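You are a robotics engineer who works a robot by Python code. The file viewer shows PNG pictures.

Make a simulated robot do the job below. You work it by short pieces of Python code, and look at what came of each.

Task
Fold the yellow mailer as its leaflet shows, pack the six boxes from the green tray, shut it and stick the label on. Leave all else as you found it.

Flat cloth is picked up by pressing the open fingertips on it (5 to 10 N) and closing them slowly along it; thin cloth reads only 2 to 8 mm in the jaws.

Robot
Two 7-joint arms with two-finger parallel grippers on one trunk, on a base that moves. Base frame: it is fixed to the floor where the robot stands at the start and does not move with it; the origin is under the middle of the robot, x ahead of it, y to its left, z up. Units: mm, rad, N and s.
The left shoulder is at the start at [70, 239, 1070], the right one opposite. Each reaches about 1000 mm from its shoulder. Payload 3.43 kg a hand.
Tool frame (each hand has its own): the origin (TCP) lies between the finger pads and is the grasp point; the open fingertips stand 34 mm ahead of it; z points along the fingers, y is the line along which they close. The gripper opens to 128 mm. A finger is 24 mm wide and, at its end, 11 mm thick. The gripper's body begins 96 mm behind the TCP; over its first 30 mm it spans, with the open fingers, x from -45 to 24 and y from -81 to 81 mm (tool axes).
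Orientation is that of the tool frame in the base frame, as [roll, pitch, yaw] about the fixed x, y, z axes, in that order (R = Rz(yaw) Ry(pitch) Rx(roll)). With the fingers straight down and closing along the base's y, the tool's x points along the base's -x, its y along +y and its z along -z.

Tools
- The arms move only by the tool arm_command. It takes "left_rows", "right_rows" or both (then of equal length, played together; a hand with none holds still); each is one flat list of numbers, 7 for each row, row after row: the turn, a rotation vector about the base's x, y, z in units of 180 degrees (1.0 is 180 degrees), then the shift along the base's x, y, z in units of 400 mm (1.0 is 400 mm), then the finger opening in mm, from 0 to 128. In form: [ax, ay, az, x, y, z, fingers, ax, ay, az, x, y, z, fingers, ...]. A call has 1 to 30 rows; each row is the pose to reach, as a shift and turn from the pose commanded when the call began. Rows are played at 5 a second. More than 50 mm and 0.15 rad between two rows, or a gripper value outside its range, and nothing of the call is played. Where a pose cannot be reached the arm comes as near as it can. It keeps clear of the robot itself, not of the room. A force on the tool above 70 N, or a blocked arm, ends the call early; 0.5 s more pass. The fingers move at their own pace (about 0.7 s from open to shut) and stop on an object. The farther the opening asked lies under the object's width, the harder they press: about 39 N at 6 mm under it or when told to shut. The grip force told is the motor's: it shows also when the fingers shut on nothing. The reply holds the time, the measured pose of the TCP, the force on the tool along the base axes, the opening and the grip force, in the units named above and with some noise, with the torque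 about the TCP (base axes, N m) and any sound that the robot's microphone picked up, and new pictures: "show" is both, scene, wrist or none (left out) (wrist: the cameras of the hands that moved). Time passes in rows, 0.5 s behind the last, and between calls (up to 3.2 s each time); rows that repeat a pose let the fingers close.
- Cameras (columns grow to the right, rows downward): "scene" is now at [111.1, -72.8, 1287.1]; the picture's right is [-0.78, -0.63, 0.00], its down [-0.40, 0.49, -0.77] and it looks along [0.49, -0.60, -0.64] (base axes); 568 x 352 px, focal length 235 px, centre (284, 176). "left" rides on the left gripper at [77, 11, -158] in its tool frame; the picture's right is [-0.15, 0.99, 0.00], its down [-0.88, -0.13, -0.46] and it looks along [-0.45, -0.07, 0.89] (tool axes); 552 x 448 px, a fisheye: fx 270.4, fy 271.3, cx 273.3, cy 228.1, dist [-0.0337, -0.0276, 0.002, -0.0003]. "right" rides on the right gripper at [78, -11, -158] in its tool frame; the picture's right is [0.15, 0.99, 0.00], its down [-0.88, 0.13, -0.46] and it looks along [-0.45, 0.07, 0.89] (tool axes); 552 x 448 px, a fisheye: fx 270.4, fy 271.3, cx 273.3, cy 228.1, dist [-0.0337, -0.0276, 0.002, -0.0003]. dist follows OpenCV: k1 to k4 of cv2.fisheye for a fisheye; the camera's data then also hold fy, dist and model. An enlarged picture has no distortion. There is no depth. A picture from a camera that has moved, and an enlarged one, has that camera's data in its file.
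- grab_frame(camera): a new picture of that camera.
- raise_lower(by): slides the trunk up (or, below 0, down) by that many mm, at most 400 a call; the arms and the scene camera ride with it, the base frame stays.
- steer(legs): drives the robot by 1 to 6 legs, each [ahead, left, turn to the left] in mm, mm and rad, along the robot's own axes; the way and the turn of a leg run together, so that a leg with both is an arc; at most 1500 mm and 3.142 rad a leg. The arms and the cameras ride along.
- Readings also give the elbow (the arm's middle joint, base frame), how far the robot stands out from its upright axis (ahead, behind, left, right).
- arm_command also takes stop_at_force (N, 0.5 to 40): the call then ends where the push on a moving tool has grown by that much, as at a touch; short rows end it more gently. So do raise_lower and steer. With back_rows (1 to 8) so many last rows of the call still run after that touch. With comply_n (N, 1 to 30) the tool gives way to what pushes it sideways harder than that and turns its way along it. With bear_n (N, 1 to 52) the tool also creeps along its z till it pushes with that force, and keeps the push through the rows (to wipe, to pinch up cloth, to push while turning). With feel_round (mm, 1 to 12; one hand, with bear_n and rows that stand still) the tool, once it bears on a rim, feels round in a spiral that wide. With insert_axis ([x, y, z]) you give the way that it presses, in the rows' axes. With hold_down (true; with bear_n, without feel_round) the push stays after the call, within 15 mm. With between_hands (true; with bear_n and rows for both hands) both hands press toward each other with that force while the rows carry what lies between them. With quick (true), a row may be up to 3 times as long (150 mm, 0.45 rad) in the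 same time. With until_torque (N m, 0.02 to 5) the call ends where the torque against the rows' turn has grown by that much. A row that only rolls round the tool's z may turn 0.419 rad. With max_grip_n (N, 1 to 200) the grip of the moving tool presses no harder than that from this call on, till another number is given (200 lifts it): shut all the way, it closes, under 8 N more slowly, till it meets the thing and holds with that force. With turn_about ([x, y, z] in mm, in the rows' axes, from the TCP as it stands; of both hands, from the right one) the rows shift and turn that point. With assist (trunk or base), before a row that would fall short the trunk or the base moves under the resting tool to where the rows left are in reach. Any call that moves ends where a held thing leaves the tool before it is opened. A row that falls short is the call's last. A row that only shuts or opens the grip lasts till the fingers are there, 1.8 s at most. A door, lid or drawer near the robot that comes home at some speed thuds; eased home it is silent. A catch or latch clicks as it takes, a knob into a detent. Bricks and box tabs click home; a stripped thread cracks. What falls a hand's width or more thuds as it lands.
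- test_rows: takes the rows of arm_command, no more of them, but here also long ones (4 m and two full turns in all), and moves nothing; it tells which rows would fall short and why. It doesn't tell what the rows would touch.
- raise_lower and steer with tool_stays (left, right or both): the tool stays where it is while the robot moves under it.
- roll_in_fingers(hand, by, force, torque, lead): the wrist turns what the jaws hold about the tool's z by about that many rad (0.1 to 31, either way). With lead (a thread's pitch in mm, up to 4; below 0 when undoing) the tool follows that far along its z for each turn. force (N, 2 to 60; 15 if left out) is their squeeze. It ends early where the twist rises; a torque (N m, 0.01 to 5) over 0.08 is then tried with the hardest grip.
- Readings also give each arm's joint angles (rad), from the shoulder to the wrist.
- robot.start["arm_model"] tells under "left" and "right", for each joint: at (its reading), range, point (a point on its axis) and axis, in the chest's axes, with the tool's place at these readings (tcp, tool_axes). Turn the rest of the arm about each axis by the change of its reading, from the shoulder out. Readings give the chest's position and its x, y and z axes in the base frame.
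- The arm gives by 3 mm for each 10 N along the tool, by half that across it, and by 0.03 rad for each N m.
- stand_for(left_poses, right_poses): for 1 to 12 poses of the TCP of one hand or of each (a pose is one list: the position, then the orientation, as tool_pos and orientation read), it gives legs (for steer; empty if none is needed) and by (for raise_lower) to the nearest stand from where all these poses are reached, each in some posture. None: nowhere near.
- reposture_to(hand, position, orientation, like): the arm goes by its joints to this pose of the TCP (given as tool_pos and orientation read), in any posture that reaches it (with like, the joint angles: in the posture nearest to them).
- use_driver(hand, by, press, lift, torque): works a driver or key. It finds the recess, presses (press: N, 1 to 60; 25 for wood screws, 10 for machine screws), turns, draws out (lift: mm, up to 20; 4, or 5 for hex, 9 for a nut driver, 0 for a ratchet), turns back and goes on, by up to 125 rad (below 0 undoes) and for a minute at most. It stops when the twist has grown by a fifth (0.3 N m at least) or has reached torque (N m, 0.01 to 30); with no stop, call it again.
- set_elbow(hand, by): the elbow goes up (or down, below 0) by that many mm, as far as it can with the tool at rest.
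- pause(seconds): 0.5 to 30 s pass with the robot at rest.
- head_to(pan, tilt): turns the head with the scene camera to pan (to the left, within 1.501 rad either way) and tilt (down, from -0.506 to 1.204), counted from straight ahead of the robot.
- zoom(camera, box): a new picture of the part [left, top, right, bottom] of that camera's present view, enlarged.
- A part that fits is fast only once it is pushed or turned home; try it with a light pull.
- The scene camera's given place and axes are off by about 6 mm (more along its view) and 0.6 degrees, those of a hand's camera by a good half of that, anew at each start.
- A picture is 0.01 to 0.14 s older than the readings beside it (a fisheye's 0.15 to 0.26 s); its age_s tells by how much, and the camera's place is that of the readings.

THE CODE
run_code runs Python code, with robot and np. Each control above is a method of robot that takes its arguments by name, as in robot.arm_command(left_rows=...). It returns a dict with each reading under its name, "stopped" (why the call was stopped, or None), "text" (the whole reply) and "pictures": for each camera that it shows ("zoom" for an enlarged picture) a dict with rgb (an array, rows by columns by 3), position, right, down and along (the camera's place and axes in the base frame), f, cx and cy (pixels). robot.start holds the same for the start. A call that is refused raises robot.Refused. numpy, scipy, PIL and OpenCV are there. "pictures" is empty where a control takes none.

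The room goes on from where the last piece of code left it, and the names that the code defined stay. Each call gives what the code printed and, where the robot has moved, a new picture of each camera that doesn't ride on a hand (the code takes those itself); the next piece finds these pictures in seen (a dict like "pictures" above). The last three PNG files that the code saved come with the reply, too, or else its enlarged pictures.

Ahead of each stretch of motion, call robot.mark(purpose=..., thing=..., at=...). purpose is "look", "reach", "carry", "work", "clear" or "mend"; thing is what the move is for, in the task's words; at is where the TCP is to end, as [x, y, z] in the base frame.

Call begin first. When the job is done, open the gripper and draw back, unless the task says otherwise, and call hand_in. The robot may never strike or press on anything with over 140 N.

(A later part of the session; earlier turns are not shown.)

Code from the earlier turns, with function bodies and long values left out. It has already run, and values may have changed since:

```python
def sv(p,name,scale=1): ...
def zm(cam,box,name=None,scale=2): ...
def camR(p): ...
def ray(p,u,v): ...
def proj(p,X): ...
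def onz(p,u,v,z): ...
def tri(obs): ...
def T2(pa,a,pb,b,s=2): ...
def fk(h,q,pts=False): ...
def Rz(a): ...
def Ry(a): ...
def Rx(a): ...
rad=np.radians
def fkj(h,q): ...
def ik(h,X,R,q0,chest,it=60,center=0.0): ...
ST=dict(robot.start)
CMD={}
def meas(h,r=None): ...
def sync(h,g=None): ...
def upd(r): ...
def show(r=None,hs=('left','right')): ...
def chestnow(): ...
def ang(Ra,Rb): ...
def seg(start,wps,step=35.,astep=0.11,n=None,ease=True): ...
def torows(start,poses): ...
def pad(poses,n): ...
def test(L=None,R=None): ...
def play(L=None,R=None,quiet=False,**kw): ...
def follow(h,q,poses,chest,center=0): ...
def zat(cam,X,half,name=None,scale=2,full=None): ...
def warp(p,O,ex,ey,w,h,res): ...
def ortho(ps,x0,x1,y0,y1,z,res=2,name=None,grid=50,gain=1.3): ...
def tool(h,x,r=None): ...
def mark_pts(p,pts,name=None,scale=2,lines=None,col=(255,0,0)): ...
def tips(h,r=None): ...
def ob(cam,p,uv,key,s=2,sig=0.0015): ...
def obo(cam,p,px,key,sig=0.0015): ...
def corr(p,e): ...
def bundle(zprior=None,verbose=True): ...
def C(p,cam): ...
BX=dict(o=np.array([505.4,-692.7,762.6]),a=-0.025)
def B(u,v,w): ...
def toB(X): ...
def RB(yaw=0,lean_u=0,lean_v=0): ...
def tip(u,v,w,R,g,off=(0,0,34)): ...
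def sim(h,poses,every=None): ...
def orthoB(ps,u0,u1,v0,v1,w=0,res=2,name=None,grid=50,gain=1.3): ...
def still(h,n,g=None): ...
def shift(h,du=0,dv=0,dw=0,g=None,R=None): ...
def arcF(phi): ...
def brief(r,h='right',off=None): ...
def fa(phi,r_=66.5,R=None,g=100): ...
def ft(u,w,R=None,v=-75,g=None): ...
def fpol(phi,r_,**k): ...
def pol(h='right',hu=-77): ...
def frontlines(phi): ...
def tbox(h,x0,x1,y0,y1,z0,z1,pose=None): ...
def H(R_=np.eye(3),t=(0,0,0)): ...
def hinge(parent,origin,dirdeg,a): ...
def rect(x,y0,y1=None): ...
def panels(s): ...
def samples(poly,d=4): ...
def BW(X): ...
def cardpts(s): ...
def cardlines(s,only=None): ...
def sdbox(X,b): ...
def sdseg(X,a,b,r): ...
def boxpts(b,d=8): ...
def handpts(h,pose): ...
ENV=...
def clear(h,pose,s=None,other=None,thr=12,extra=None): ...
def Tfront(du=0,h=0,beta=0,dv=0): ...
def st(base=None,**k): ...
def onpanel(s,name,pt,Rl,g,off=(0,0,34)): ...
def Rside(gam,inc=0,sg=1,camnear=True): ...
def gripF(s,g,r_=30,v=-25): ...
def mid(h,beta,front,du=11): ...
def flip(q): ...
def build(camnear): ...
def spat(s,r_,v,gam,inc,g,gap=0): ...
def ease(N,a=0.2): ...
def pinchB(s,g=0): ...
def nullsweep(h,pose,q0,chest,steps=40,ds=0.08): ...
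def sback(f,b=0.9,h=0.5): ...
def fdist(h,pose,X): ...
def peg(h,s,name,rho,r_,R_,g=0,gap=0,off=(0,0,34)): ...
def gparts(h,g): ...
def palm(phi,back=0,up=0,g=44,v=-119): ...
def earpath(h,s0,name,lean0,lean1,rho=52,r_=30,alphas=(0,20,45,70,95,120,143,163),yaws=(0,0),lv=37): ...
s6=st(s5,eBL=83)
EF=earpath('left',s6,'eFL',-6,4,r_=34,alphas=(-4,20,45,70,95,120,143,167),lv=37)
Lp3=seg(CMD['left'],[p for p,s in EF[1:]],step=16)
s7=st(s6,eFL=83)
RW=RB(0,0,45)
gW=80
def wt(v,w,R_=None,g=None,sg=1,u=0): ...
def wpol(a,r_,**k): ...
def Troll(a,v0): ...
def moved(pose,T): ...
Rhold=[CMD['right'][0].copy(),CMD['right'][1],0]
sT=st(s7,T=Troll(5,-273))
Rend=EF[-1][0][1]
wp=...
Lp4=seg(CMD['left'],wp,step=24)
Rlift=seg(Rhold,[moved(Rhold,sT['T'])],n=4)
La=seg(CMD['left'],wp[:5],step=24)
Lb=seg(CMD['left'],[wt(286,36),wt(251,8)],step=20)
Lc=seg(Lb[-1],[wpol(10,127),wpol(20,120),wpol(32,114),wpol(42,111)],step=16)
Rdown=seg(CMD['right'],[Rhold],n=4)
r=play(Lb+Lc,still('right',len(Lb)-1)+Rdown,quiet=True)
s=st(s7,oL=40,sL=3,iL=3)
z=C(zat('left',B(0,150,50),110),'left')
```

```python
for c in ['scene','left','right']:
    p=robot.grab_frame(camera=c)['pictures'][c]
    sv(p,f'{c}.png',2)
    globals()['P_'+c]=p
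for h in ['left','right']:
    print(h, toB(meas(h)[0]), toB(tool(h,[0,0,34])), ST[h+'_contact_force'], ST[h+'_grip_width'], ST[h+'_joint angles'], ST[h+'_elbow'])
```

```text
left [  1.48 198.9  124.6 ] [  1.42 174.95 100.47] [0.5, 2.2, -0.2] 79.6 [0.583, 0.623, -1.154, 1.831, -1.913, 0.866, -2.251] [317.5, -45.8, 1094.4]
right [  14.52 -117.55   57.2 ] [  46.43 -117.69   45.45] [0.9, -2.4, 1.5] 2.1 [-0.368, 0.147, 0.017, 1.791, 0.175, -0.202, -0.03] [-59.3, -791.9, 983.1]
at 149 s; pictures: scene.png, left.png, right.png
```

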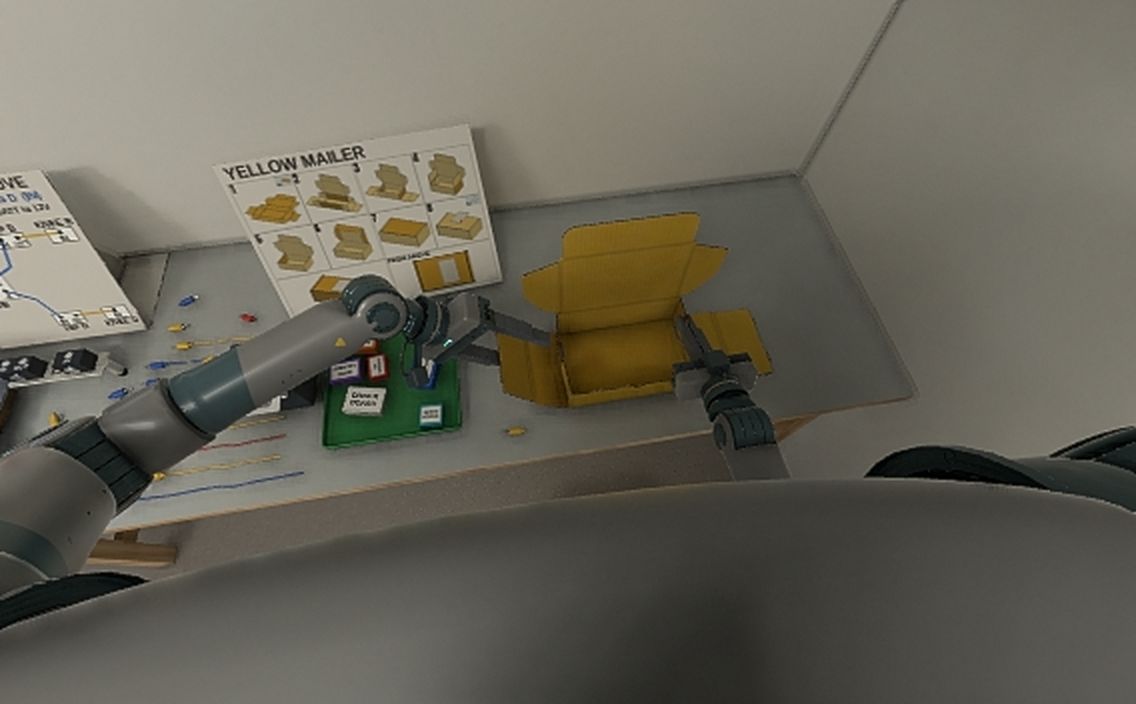

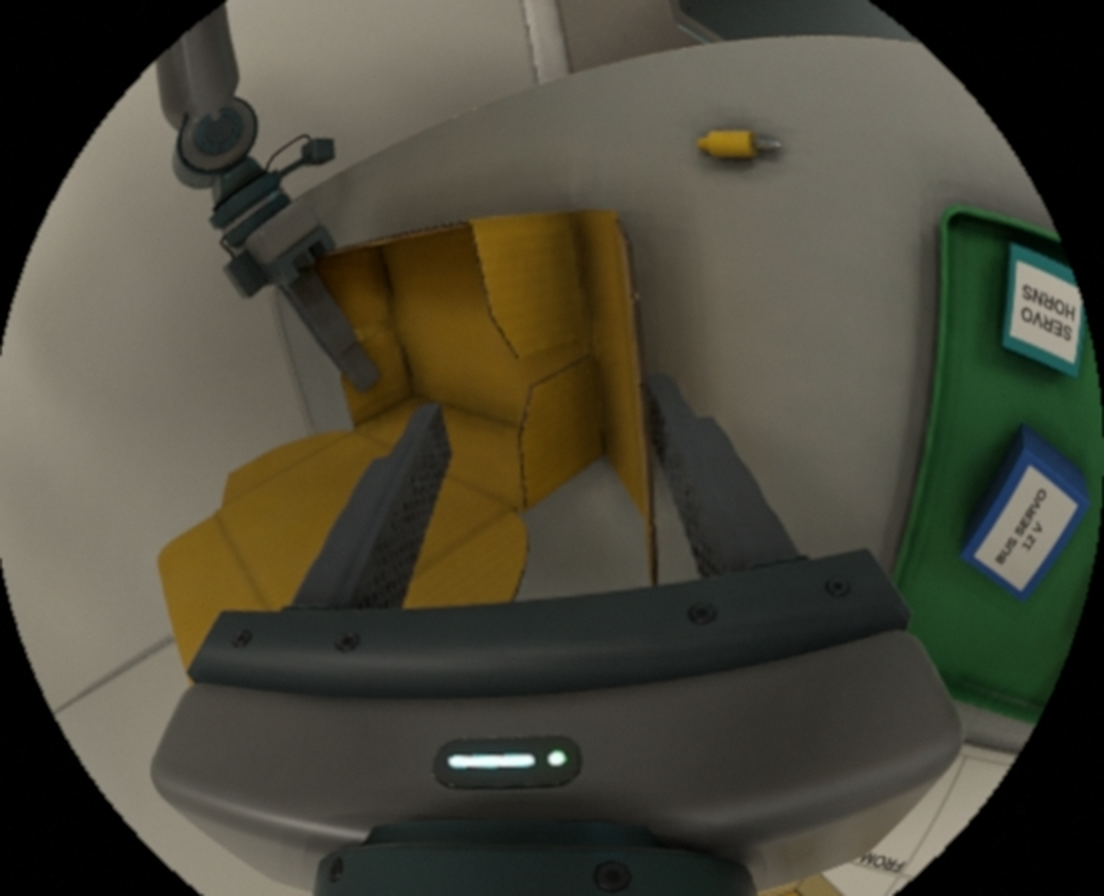

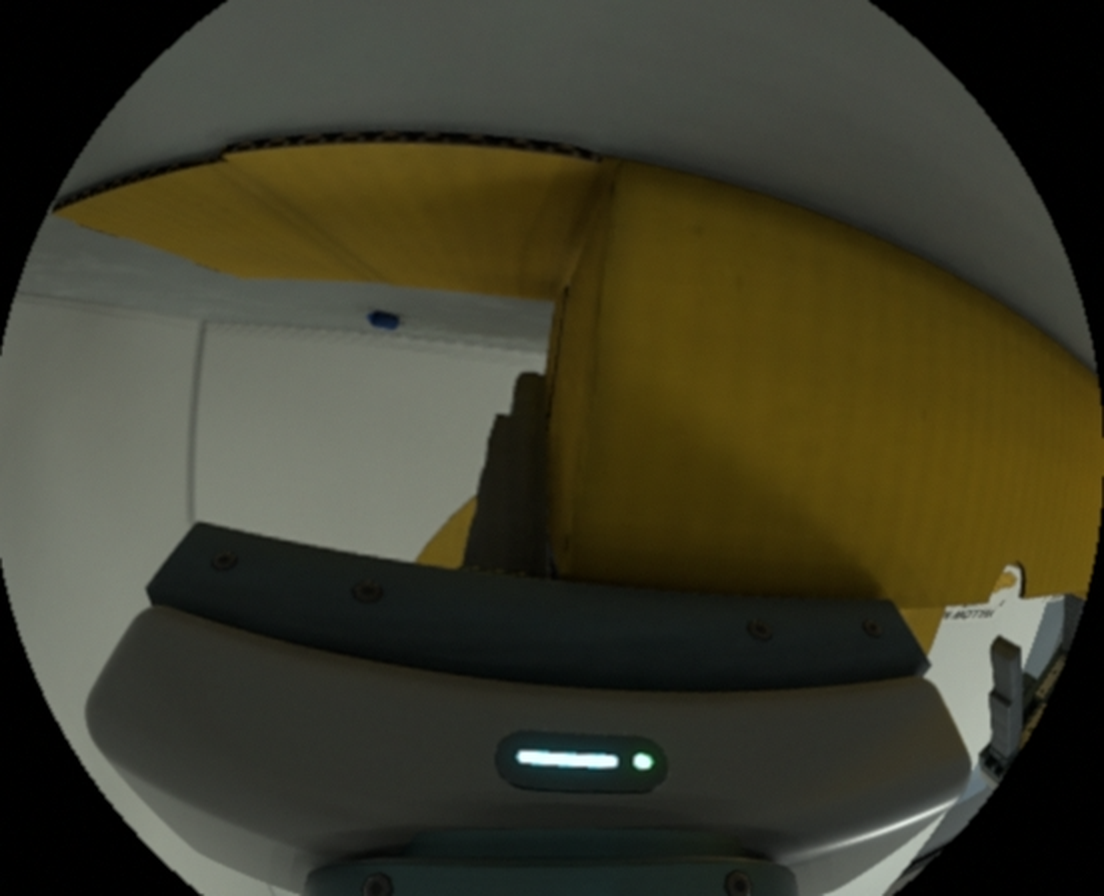

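```python
s=st(s7,oL=41,sL=3,iL=3)
z=zat('scene',B(0,30,60),75,None)
mark_pts(C(z,'scene'),[],'a.png',2,lines=cardlines(s))
mark_pts(C(P_left,'left'),[],'b.png',2,lines=cardlines(s))
mark_pts(C(P_right,'right'),[],'c.png',2,lines=cardlines(s))
print(gW)
```

```text
80
at 149 s; pictures: a.png, b.png, c.png
```

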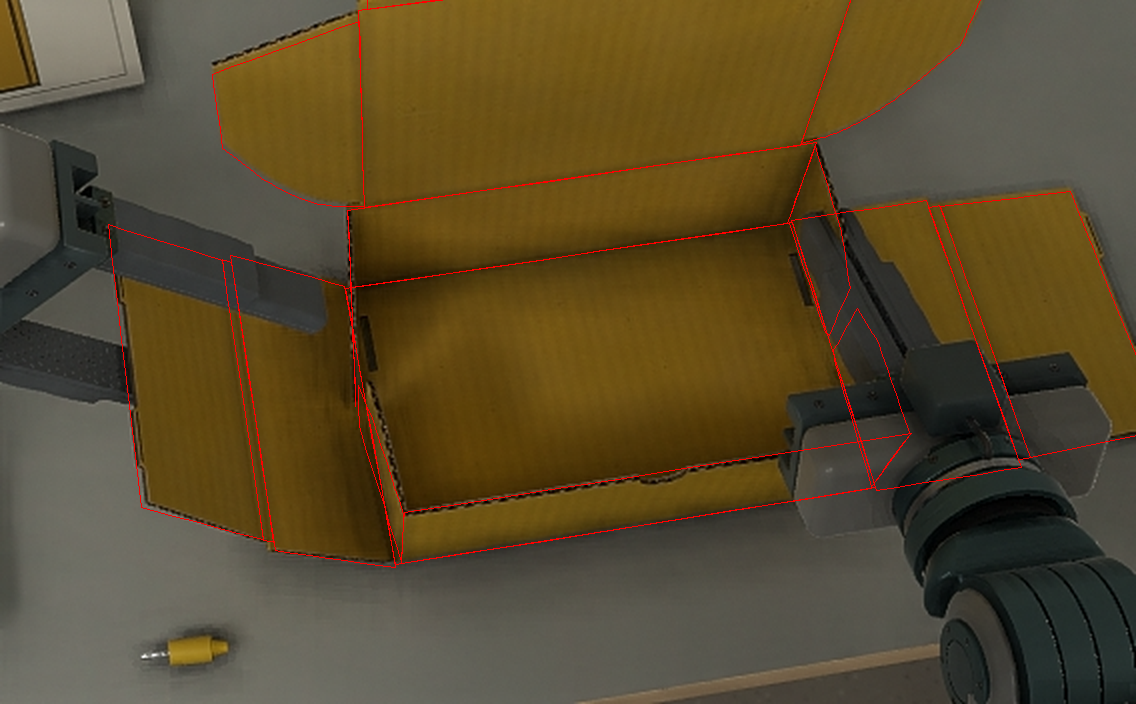

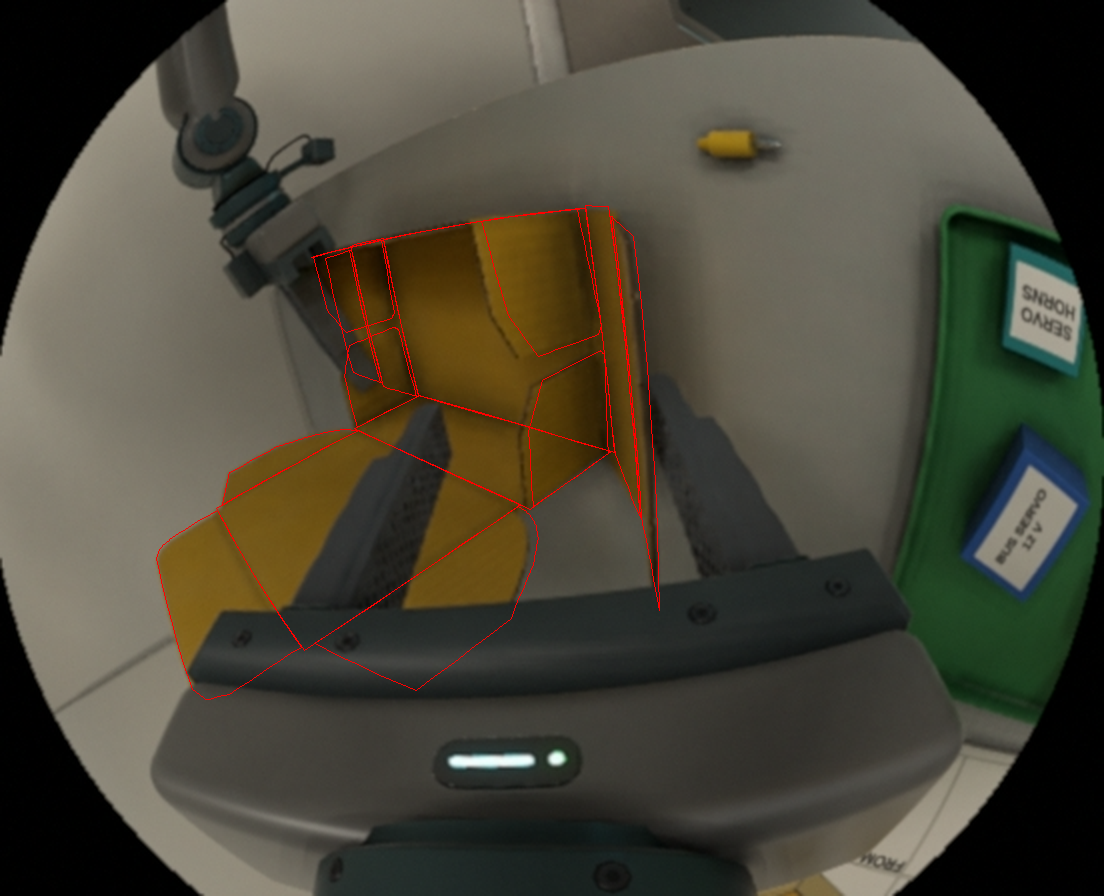

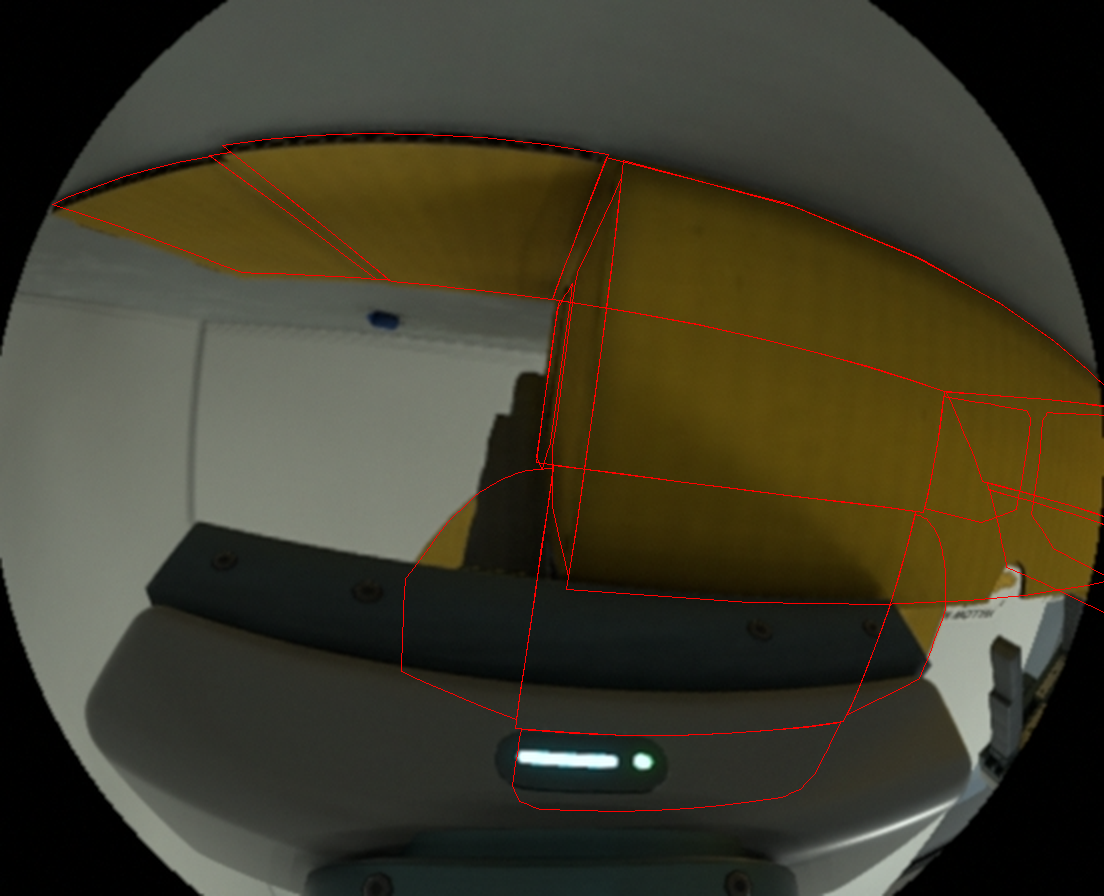

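```python
wp=[];aa=[]
for a,r_,ln,g in [(55,106,38,76),(69,94,27,68),(81,76,14,56),(88,54,4,46)]:
    wp.append(wpol(a,r_,R_=RB(0,0,ln),g=g)); aa.append(a)
wp.append(wt(122.2,32,RB(0,0,0),40)); aa.append(90)
for w_,a in zip(wp,aa):
    print(a,toB(w_[0]).round(),clear('left',w_,st(s7,oL=a-2,sL=3,iL=3,eFL=94,eBL=92),CMD['right'],thr=8))
PL=seg(CMD['left'],wp,step=14,astep=0.07)
print(len(PL)); o=sim('left',PL); test(L=PL)
```

```text
55 [  0. 172. 136.] f+/iL:-0
69 [ -0. 139. 132.] f+/iL:-1
81 [  0. 113. 114.] f+/oL:1 f+/sL:-2 f+/iL:-2
88 [  0. 102.  88.] f+/eBL:7 f+/oL:-2 f+/sL:-2 f+/iL:-2
90 [ -0. 102.  66.] f+/eBL:7 f+/oL:-1 f+/sL:-1 f+/iL:-1
15
left n 15 maxerr 0.3 qend [ 0.82  0.09 -1.46  1.48 -2.32  1.53 -1.75] margin [1.75 0.49 1.11 0.66 0.55 0.47 0.78] elbow y min -271.0 z min 1091.0 end [ 409. -271. 1099.]
every row is in reach
at 149 s; pictures: scene
```

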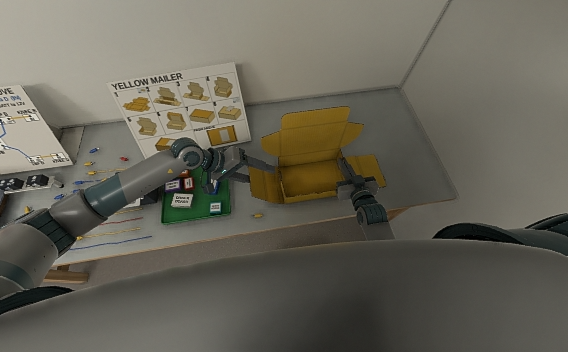

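```python
robot.mark(purpose='work',thing='left side wall of the yellow mailer',at=[float(x) for x in PL[-1][0]])
r=play(L=PL,show='wrist',quiet=True)
brief(r,'left'); brief(r,'right')
sv(r['pictures']['left'],'b.png',2)
s=st(s7,oL=90,sL=2,iL=2,eFL=92,eBL=92)
z=zat('scene',B(0,60,60),55,None); mark_pts(C(z,'scene'),[],'a.png',2,lines=cardlines(s,['base','oL','iL','front','back','eFL','eBL']))
sv(z,'c.png',2)
```

```text
t 152.3 left tipB [ -0.3 122.6  31.6] F_B [0.8 2.8 1.9] M [ 0.07  0.   -0.01] w 40.0 1.2  []
t 152.3 right tipB [  46.5 -117.5   45.9] F_B [ 1.1 -2.8  1.9] M [ 0.03 -0.21  0.18] w 2.0 39.0  []
at 152 s; pictures: scene, b.png, a.png, c.png
```

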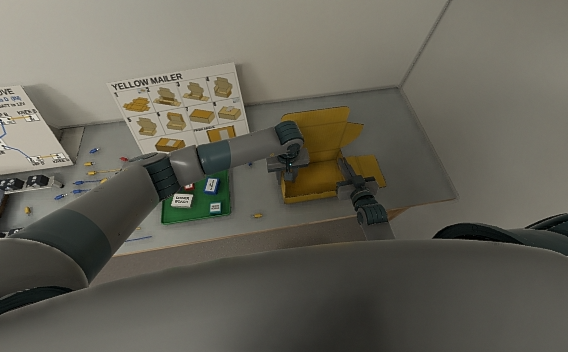

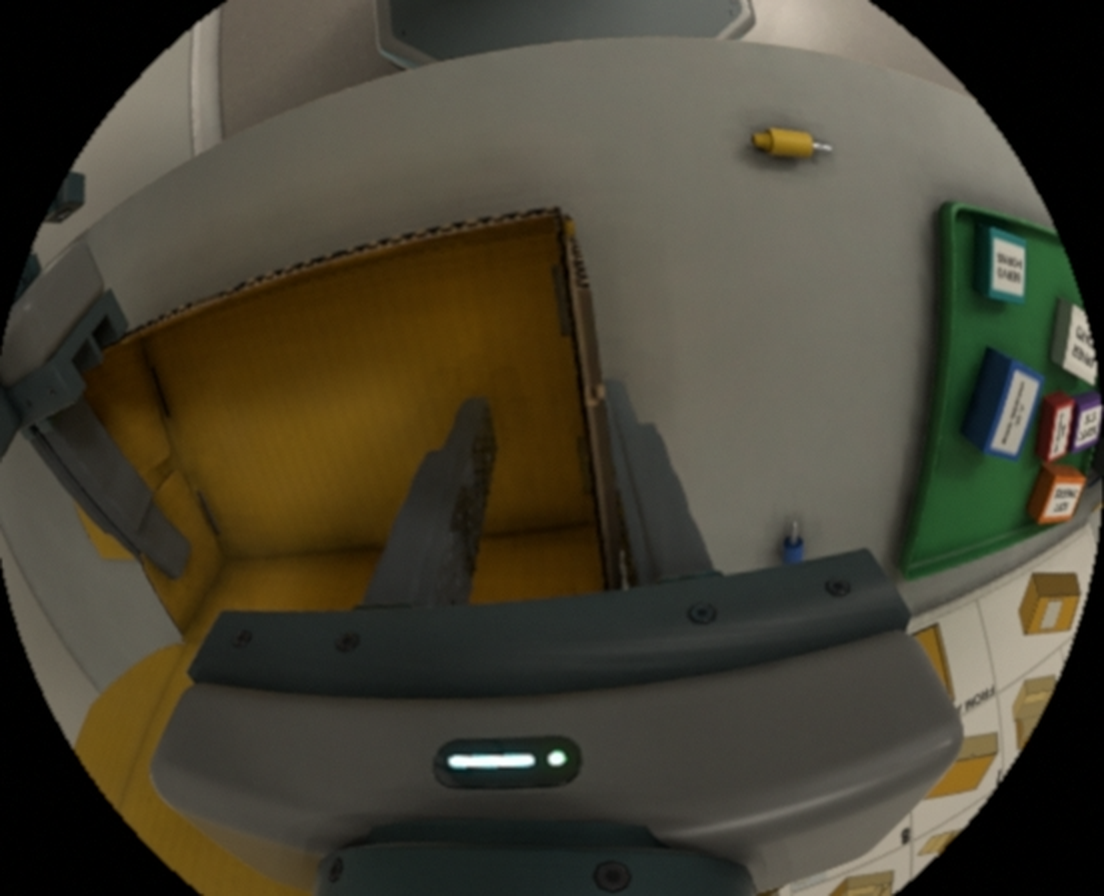

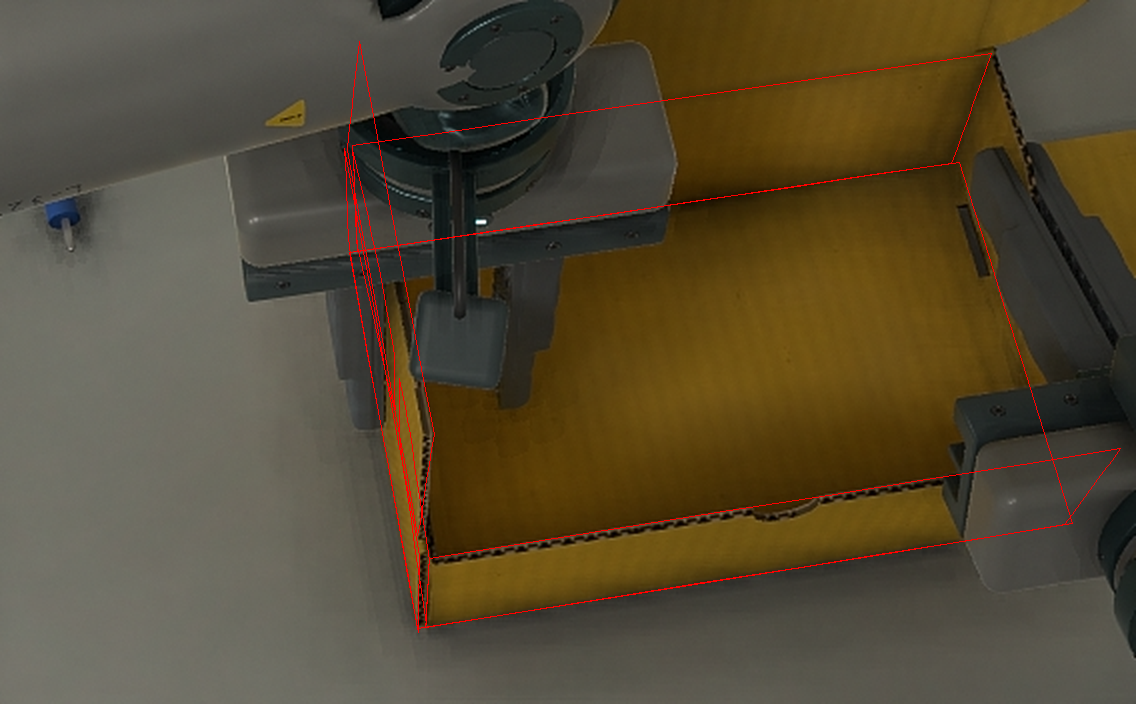

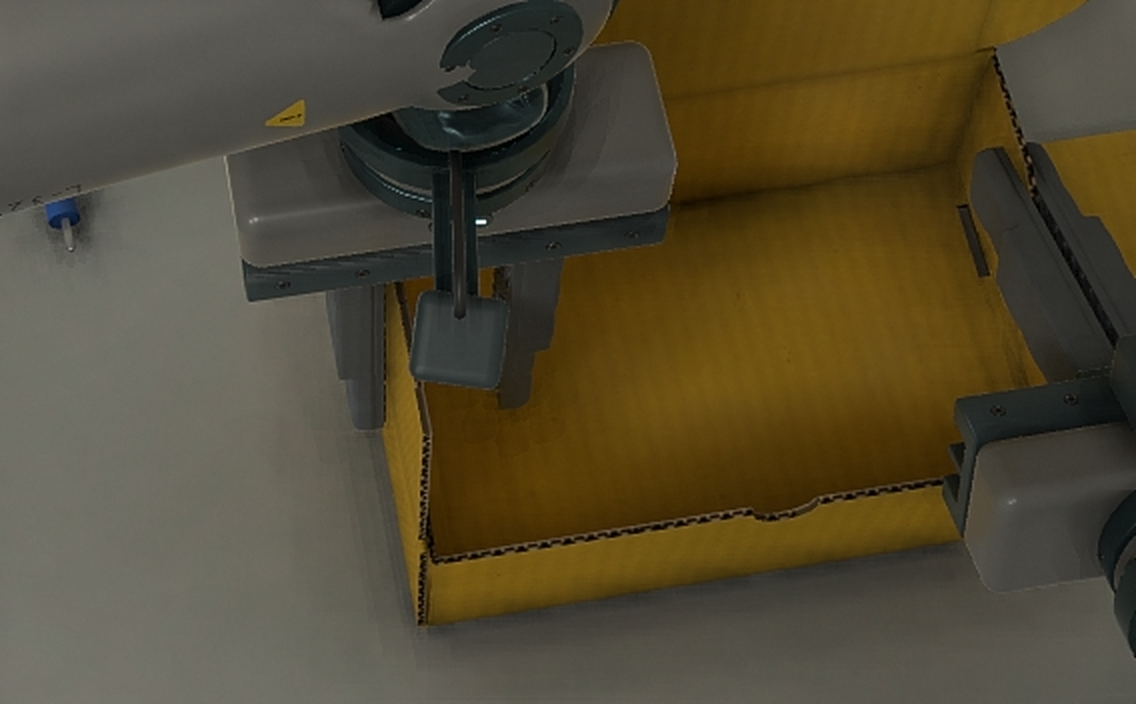

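```python
f=robot.grab_frame(camera='left')['pictures']['left']
z=zm('left',[230,90,370,310],'a.png',2)
TR1=zm('left',[440,90,552,300],'b.png',2)
TR1f=f
z2=zat('right',B(-20,118,60),60,'c.png',2)
```

```text
at 152 s; pictures: a.png, b.png, c.png
```

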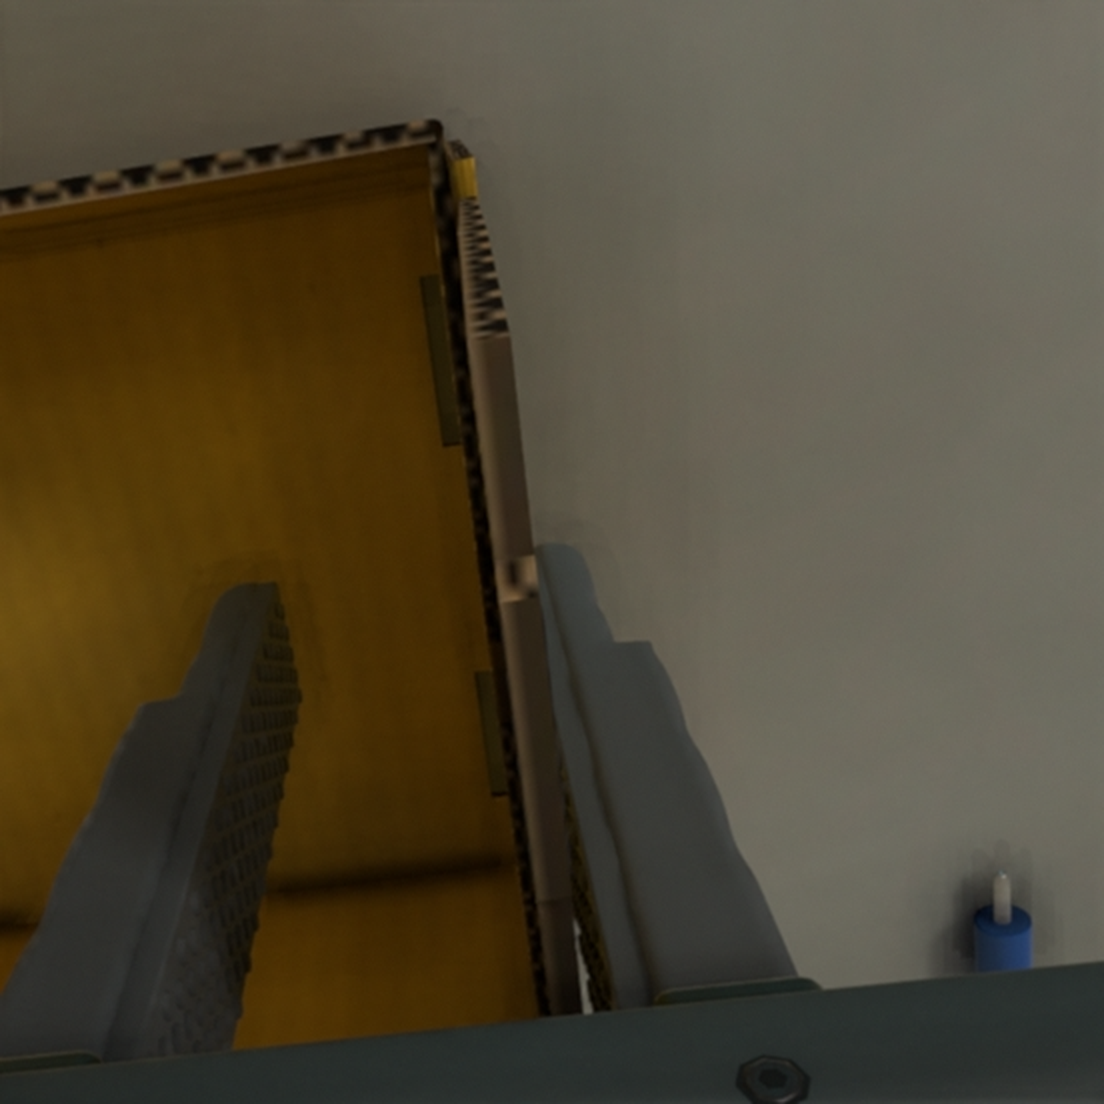

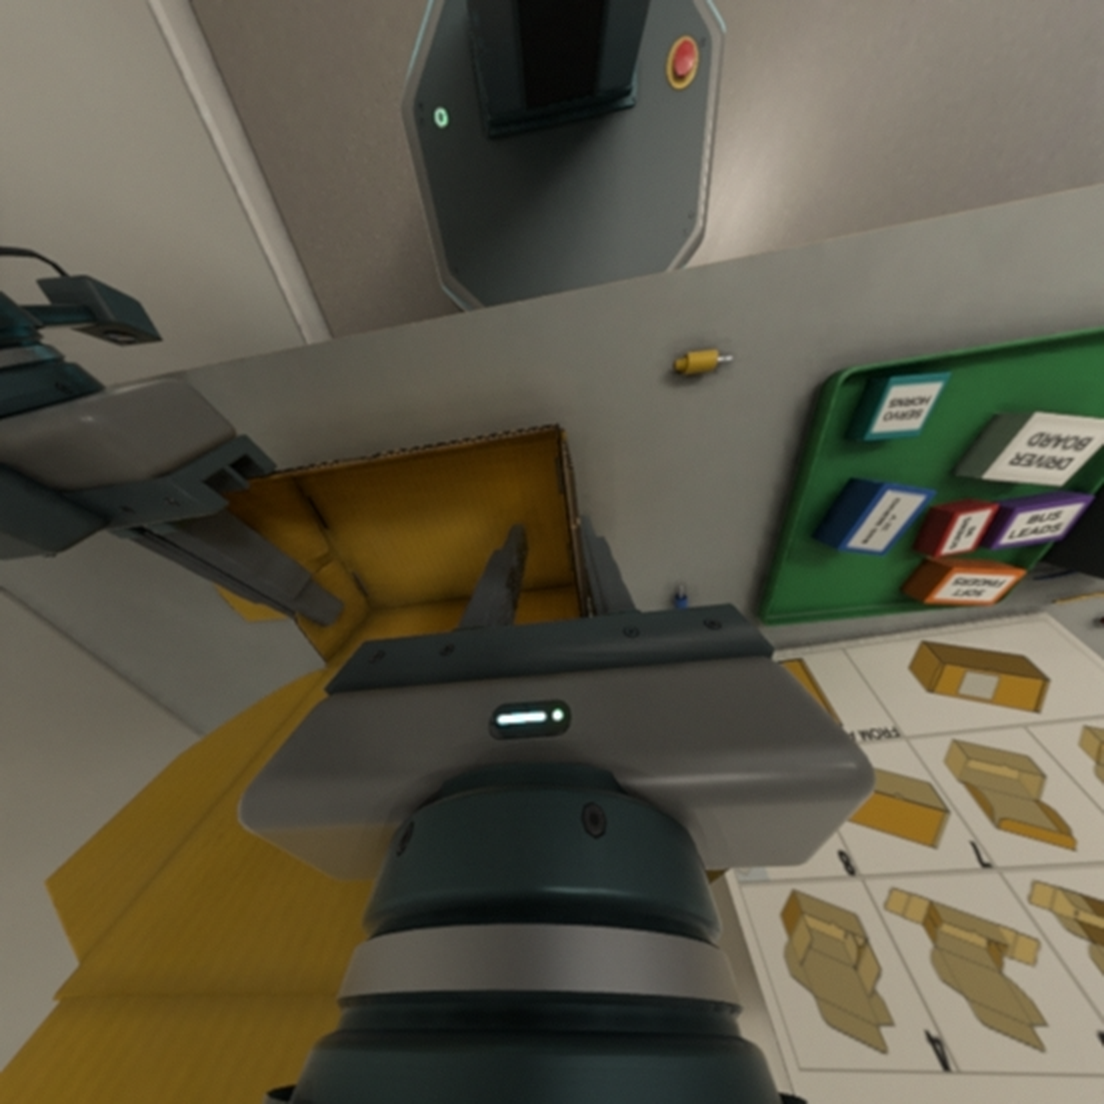

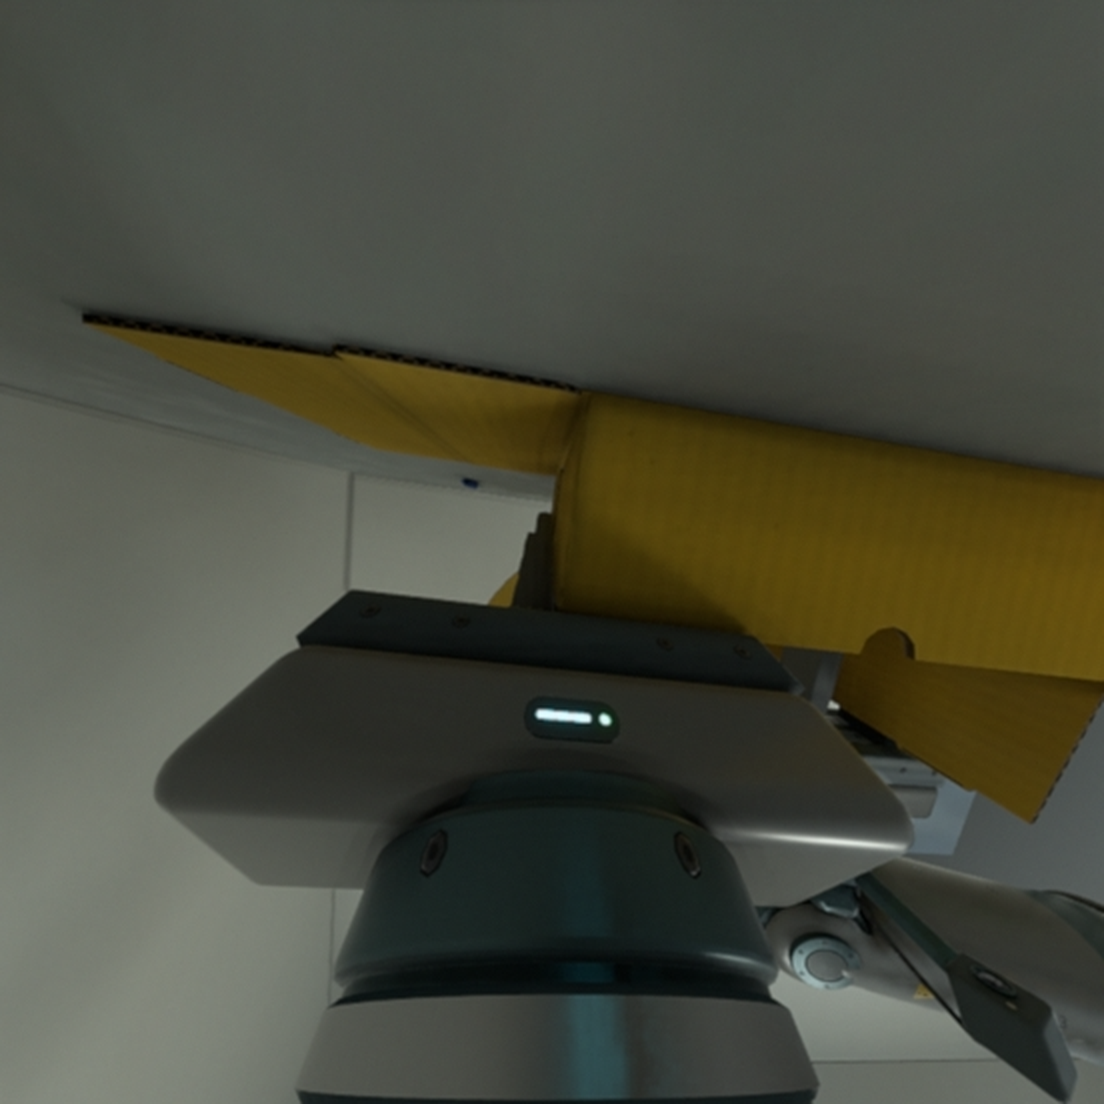

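```python
R0=RB(0,0,0)
PL=[wt(122.2,32,R0,28),wt(122.2,32,R0,15),wt(122.0,32,R0,7)]
e=tip(0,119.3,32,R0,0.); PL+= [list(e),list(e)]
PL=[list(p) for p in PL]
robot.mark(purpose='reach',thing='left side wall and ears of the yellow mailer',at=[float(x) for x in PL[-1][0]])
r=play(L=PL,show='wrist',quiet=True)
brief(r,'left'); brief(r,'right')
sv(r['pictures']['left'],'b.png',2)
```

```text
t 154.1 left tipB [ -0.8 120.7  31.2] F_B [0.5 1.2 0.6] M [-0.05  0.01  0.04] w 5.1 39.0  []
t 154.1 right tipB [  46.5 -117.6   45.9] F_B [-0.6 -3.3  3.7] M [0.01 0.07 0.05] w 2.1 38.7  []
at 154 s; pictures: scene, b.png
```

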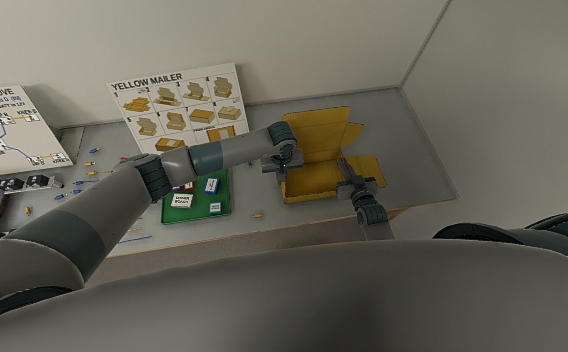

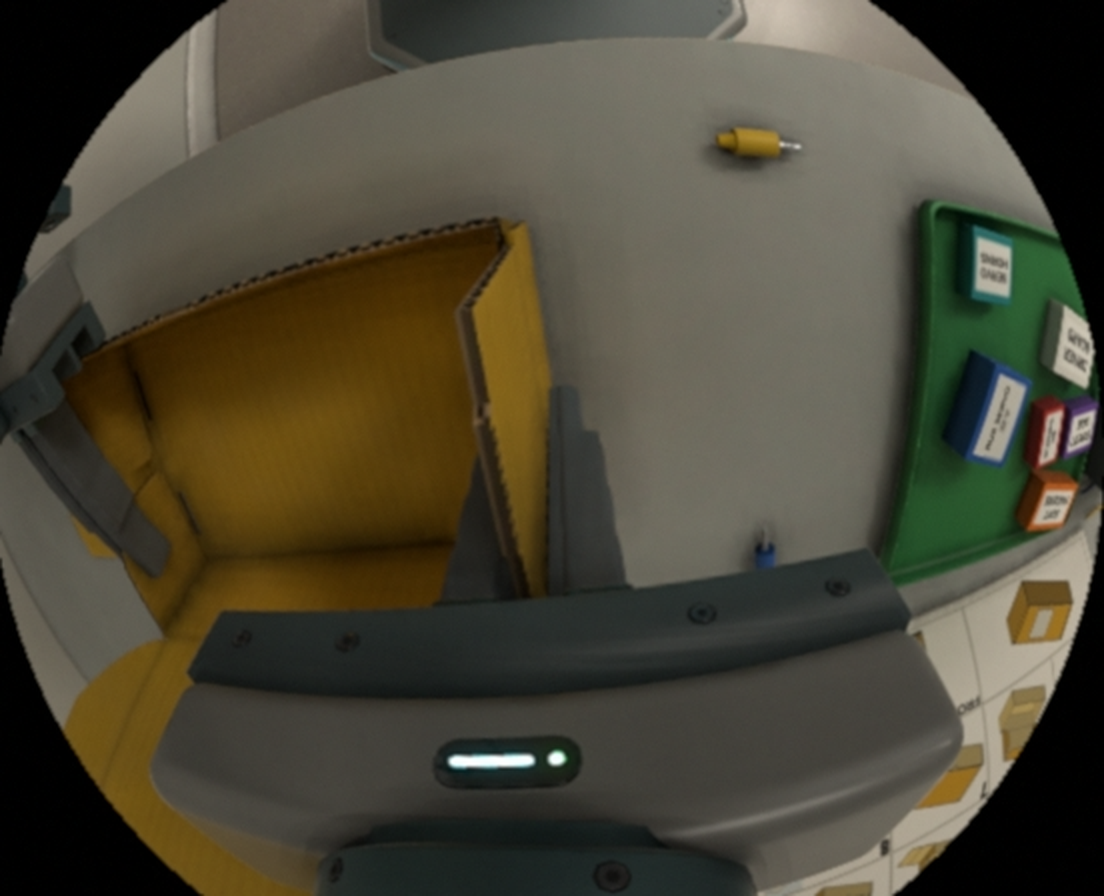

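```python
DV=45.
RWr=RB(0,0,-40)
Lhold=[CMD['left'][0].copy(),CMD['left'][1],0.]
Tt=lambda a,dv: H(t=(0,dv,0))@Troll(-a,120.5)
# wing end under tilt
Tm=Tt(6,DV); endp=(Tm@np.array([0,-273.2-2.7,-1,1]))[:3]; print('wing end',endp)
def rt(v,w,ln,g=0.,u=0,off=None): return tip(u,v,w,RB(0,0,ln),g,(0,0,34) if off is None else off)
w0=shift('right',0,0,0,g=24.)
w1=shift('right',-12,0,52,g=24.)
w2=tip(20,-195,125,RB(0,-35,-20),10.)
w3=rt(endp[1]-32,55,-40)
w4=rt(endp[1]-12,17,-40)
w5=rt(endp[1]+14,12,-40)
PR=[list(w0),list(w0)]+seg([w0[0],w0[1],24.],[w1,w2,w3,w4,w5],step=30,astep=0.11)
print(len(PR)); o=sim('right',PR)
for i,p in enumerate(PR): print(i,toB(p[0]+p[1]@[0,0,34]).round(),o[i][2][3].round(),(p[0]+p[1]@[0,0,-236]).round())
test(R=PR)
print(ENV.keys())
```

```text
wing end [   0.   -228.62   40.43]
23
right n 23 maxerr 0.1 qend [ 0.21  0.69 -0.17  1.18  1.41 -1.52 -0.24] margin [0.74 0.56 2.4  0.38 1.4  0.43 2.71] elbow y min -1043.0 z min 985.0 end [  151. -1009.  1071.]
0 [  46. -117.   45.] [ -59. -796.  985.] [ 268. -812.  901.]
1 [  46. -117.   45.] [ -59. -796.  985.] [ 268. -812.  901.]
2 [  45. -117.   52.] [ -62. -796.  986.] [ 267. -812.  908.]
3 [  40. -117.   71.] [ -70. -795.  989.] [ 262. -812.  927.]
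4 [  35. -117.   94.] [ -78. -795.  991.] [ 257. -812.  950.]
5 [  32. -119.  104.] [ -76. -809.  993.] [ 261. -820.  976.]
6 [  30. -125.  111.] [ -69. -834.  996.] [ 269. -837. 1003.]
7 [  28. -137.  116.] [ -58. -864. 1001.] [ 279. -859. 1028.]
8 [  27. -151.  121.] [ -45. -897. 1009.] [ 291. -884. 1049.]
9 [  25. -166.  124.] [ -31. -929. 1021.] [ 304. -911. 1068.]
10 [  23. -181.  125.] [ -16. -958. 1033.] [ 318. -938. 1083.]
11 [  20. -193.  125.] [  -1. -981. 1046.] [ 333. -963. 1094.]
12 [  18. -204.  123.] [   13. -1003.  1060.] [ 349. -990. 1099.]
13 [  15. -216.  117.] [   29. -1020.  1073.] [  366. -1019.  1098.]
14 [  12. -229.  109.] [   46. -1033.  1082.] [  384. -1048.  1093.]
15 [   9. -241.   98.] [   66. -1040.  1089.] [  402. -1075.  1082.]
16 [   6. -251.   86.] [   89. -1043.  1093.] [  422. -1099.  1068.]
17 [   4. -258.   72.] [  115. -1042.  1095.] [  441. -1119.  1050.]
18 [   1. -261.   58.] [  144. -1036.  1095.] [  461. -1133.  1028.]
19 [  -0. -254.   34.] [  154. -1026.  1088.] [  465. -1128.  1003.]
20 [   0. -237.   16.] [  155. -1015.  1079.] [  466. -1112.   985.]
21 [   0. -221.   12.] [  152. -1010.  1073.] [  466. -1095.   981.]
22 [   0. -215.   12.] [  151. -1009.  1071.] [  467. -1089.   981.]
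every row is in reach
dict_keys(['leaflet', 'plugs', 'tray', 'disp'])
at 154 s; pictures: scene
```

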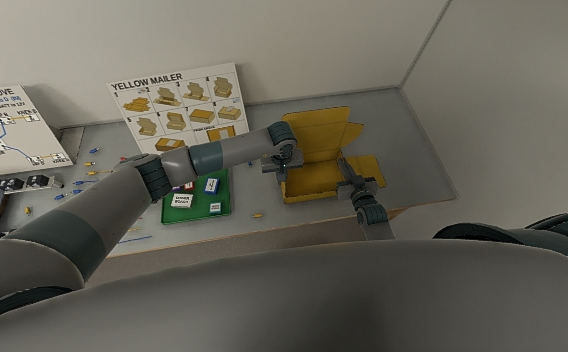

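```python
z=zm('scene',[370,70,500,210],'a.png',2)
print(z['rgb'].shape)
ZW=z
```

```text
(352, 568, 3)
at 154 s; pictures: a.png
```

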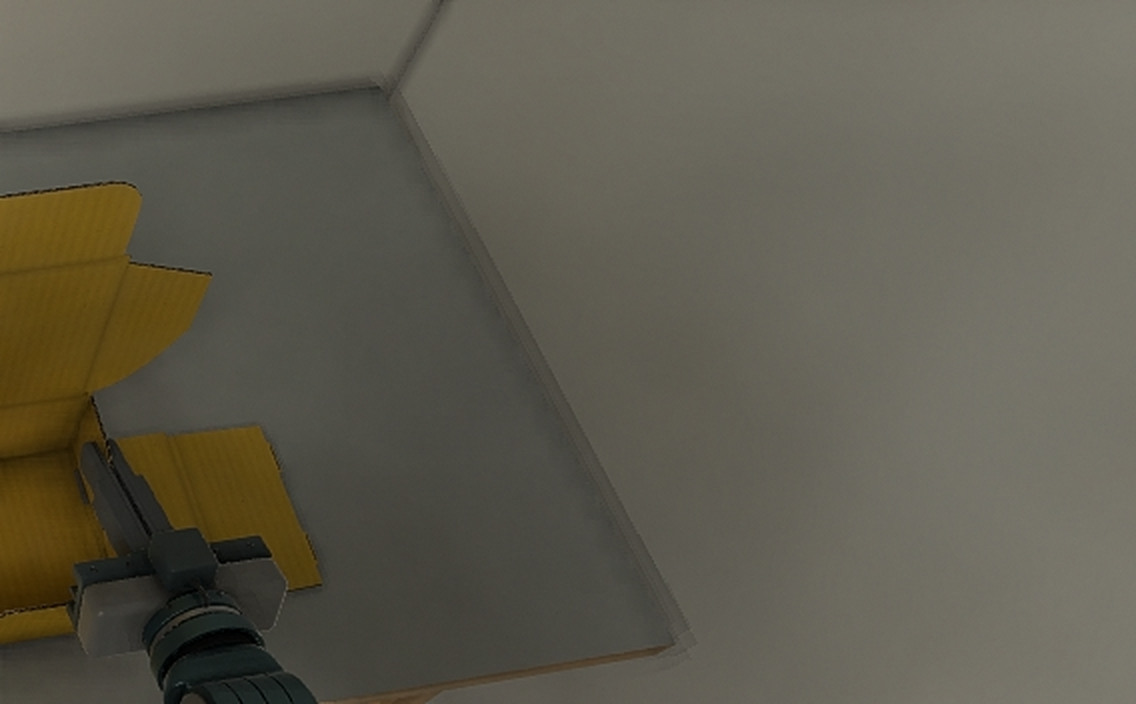

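```python
pz=C(ZW,'scene')
for uv in [(385,90),(672,645),(530,372)]: print(onz(pz,uv[0]/2,uv[1]/2,760.3).round())
```

```text
[  875. -1234.   760.]
[  303. -1208.   760.]
[  549. -1218.   760.]
at 154 s; pictures: none, as the robot has not moved
```

```python
DV=50.
Tm=Tt(6,DV); endp=(Tm@np.array([0,-273.2,-1,1]))[:3]; print('wing end',endp)
w0=shift('right',0,0,0,g=24.)
w1=shift('right',-12,0,52,g=24.)
w2=tip(18,-190,120,RB(0,-33,-16),10.)
w3=rt(endp[1]-27,52,-32)
w4=rt(endp[1]-13,18,-37)
w5=rt(endp[1]+7,12,-40)
PR=[list(w0),list(w0)]+seg([w0[0],w0[1],24.],[w1,w2,w3,w4,w5],step=28,astep=0.11)
N=len(PR); n0=5; nL=12
fr=np.r_[np.zeros(n0),ease(nL,0.3),np.ones(N-n0-nL)]
PL=[moved(Lhold,Tt(6*f,DV*f)) for f in fr]
o=sim('right',PR); sim('left',PL)
s8=st(s7,oL=90,eFL=90,eBL=90,eFR=82,eBR=82)
for i,p in enumerate(PR):
    print(i,toB(p[0]+p[1]@[0,0,34]).round(),(p[0]+p[1]@[0,0,-236]).round()[1],'|',clear('right',p,st(s8,T=Tt(6*fr[i],DV*fr[i]),**({'eFR':90,'eBR':90} if i<2 else {})),PL[i],thr=8),'|',clear('left',PL[i],None,None,thr=15))
test(L=PL,R=PR)
```

```text
wing end [   0.   -220.94   40.15]
right n 22 maxerr 0.2 qend [ 0.2   0.64 -0.08  1.18  1.34 -1.57 -0.25] margin [0.74 0.56 2.44 0.38 1.53 0.41 2.75] elbow y min -1025.0 z min 985.0 end [ 151. -995. 1060.]
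left n 22 maxerr 0.1 qend [ 0.78  0.31 -1.42  1.67 -2.3   1.43 -1.8 ] margin [1.93 0.53 1.11 0.84 0.55 0.48 1.2 ] elbow y min -254.0 z min 1098.0 end [ 397. -176. 1098.]
0 [  46. -117.   45.] -812.0 | f+/front:5 body/front:4 body/eFR:4 | 
1 [  46. -117.   45.] -812.0 | f+/front:5 body/front:4 body/eFR:4 | 
2 [  45. -117.   52.] -812.0 | body/front:7 f-/eFR:2 f-/eBR:2 | 
3 [  40. -117.   70.] -812.0 | f-/eBR:4 | 
4 [  35. -117.   93.] -812.0 |  | 
5 [  32. -118.  102.] -818.0 |  | 
6 [  30. -125.  108.] -832.0 |  | 
7 [  28. -135.  113.] -852.0 |  | 
8 [  25. -148.  117.] -874.0 |  | 
9 [  23. -162.  119.] -898.0 |  | 
10 [  21. -176.  121.] -922.0 |  | 
11 [  19. -188.  120.] -945.0 |  | 
12 [  16. -198.  118.] -970.0 |  | 
13 [  13. -210.  111.] -996.0 |  | 
14 [  10. -223.  101.] -1023.0 |  | 
15 [   8. -234.   89.] -1048.0 |  | 
16 [   5. -243.   75.] -1069.0 |  | 
17 [   2. -248.   60.] -1086.0 |  | 
18 [  -0. -246.   42.] -1096.0 |  | 
19 [   0. -235.   19.] -1098.0 |  | 
20 [  -0. -220.   13.] -1092.0 | f+/iR:6 table:8 | 
21 [  -0. -214.   12.] -1089.0 | f+/iR:2 table:7 | 
every row is in reach
at 154 s; pictures: scene
```

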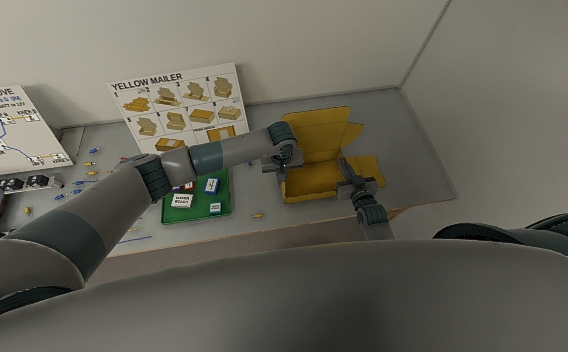

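```python
robot.mark(purpose='reach',thing='right side wall of the yellow mailer',at=[float(x) for x in PR[-1][0]])
r=play(L=PL,R=PR,show='wrist',quiet=True)
brief(r,'left'); brief(r,'right')
s=st(s8,T=Tm)
mark_pts(C(r['pictures']['right'],'right'),[],'b.png',2,lines=cardlines(s))
z=zat('scene',B(0,-20,60),75,None); mark_pts(C(z,'scene'),[],'a.png',2,lines=cardlines(s))
mark_pts(C(r['pictures']['left'],'left'),[],'c.png',2,lines=cardlines(s))
```

```text
t 160.7 left tipB [ -1.2 174.2  32.2] F_B [ 0.5  0.5 -0.5] M [ 0.11  0.02 -0.01] w 5.1 38.7  []
t 160.7 right tipB [   1.6 -214.9   12.1] F_B [ 0.6 -0.2 -0.1] M [-0.04  0.02 -0.01] w 0.0 26.7  []
at 161 s; pictures: scene, b.png, a.png, c.png
```

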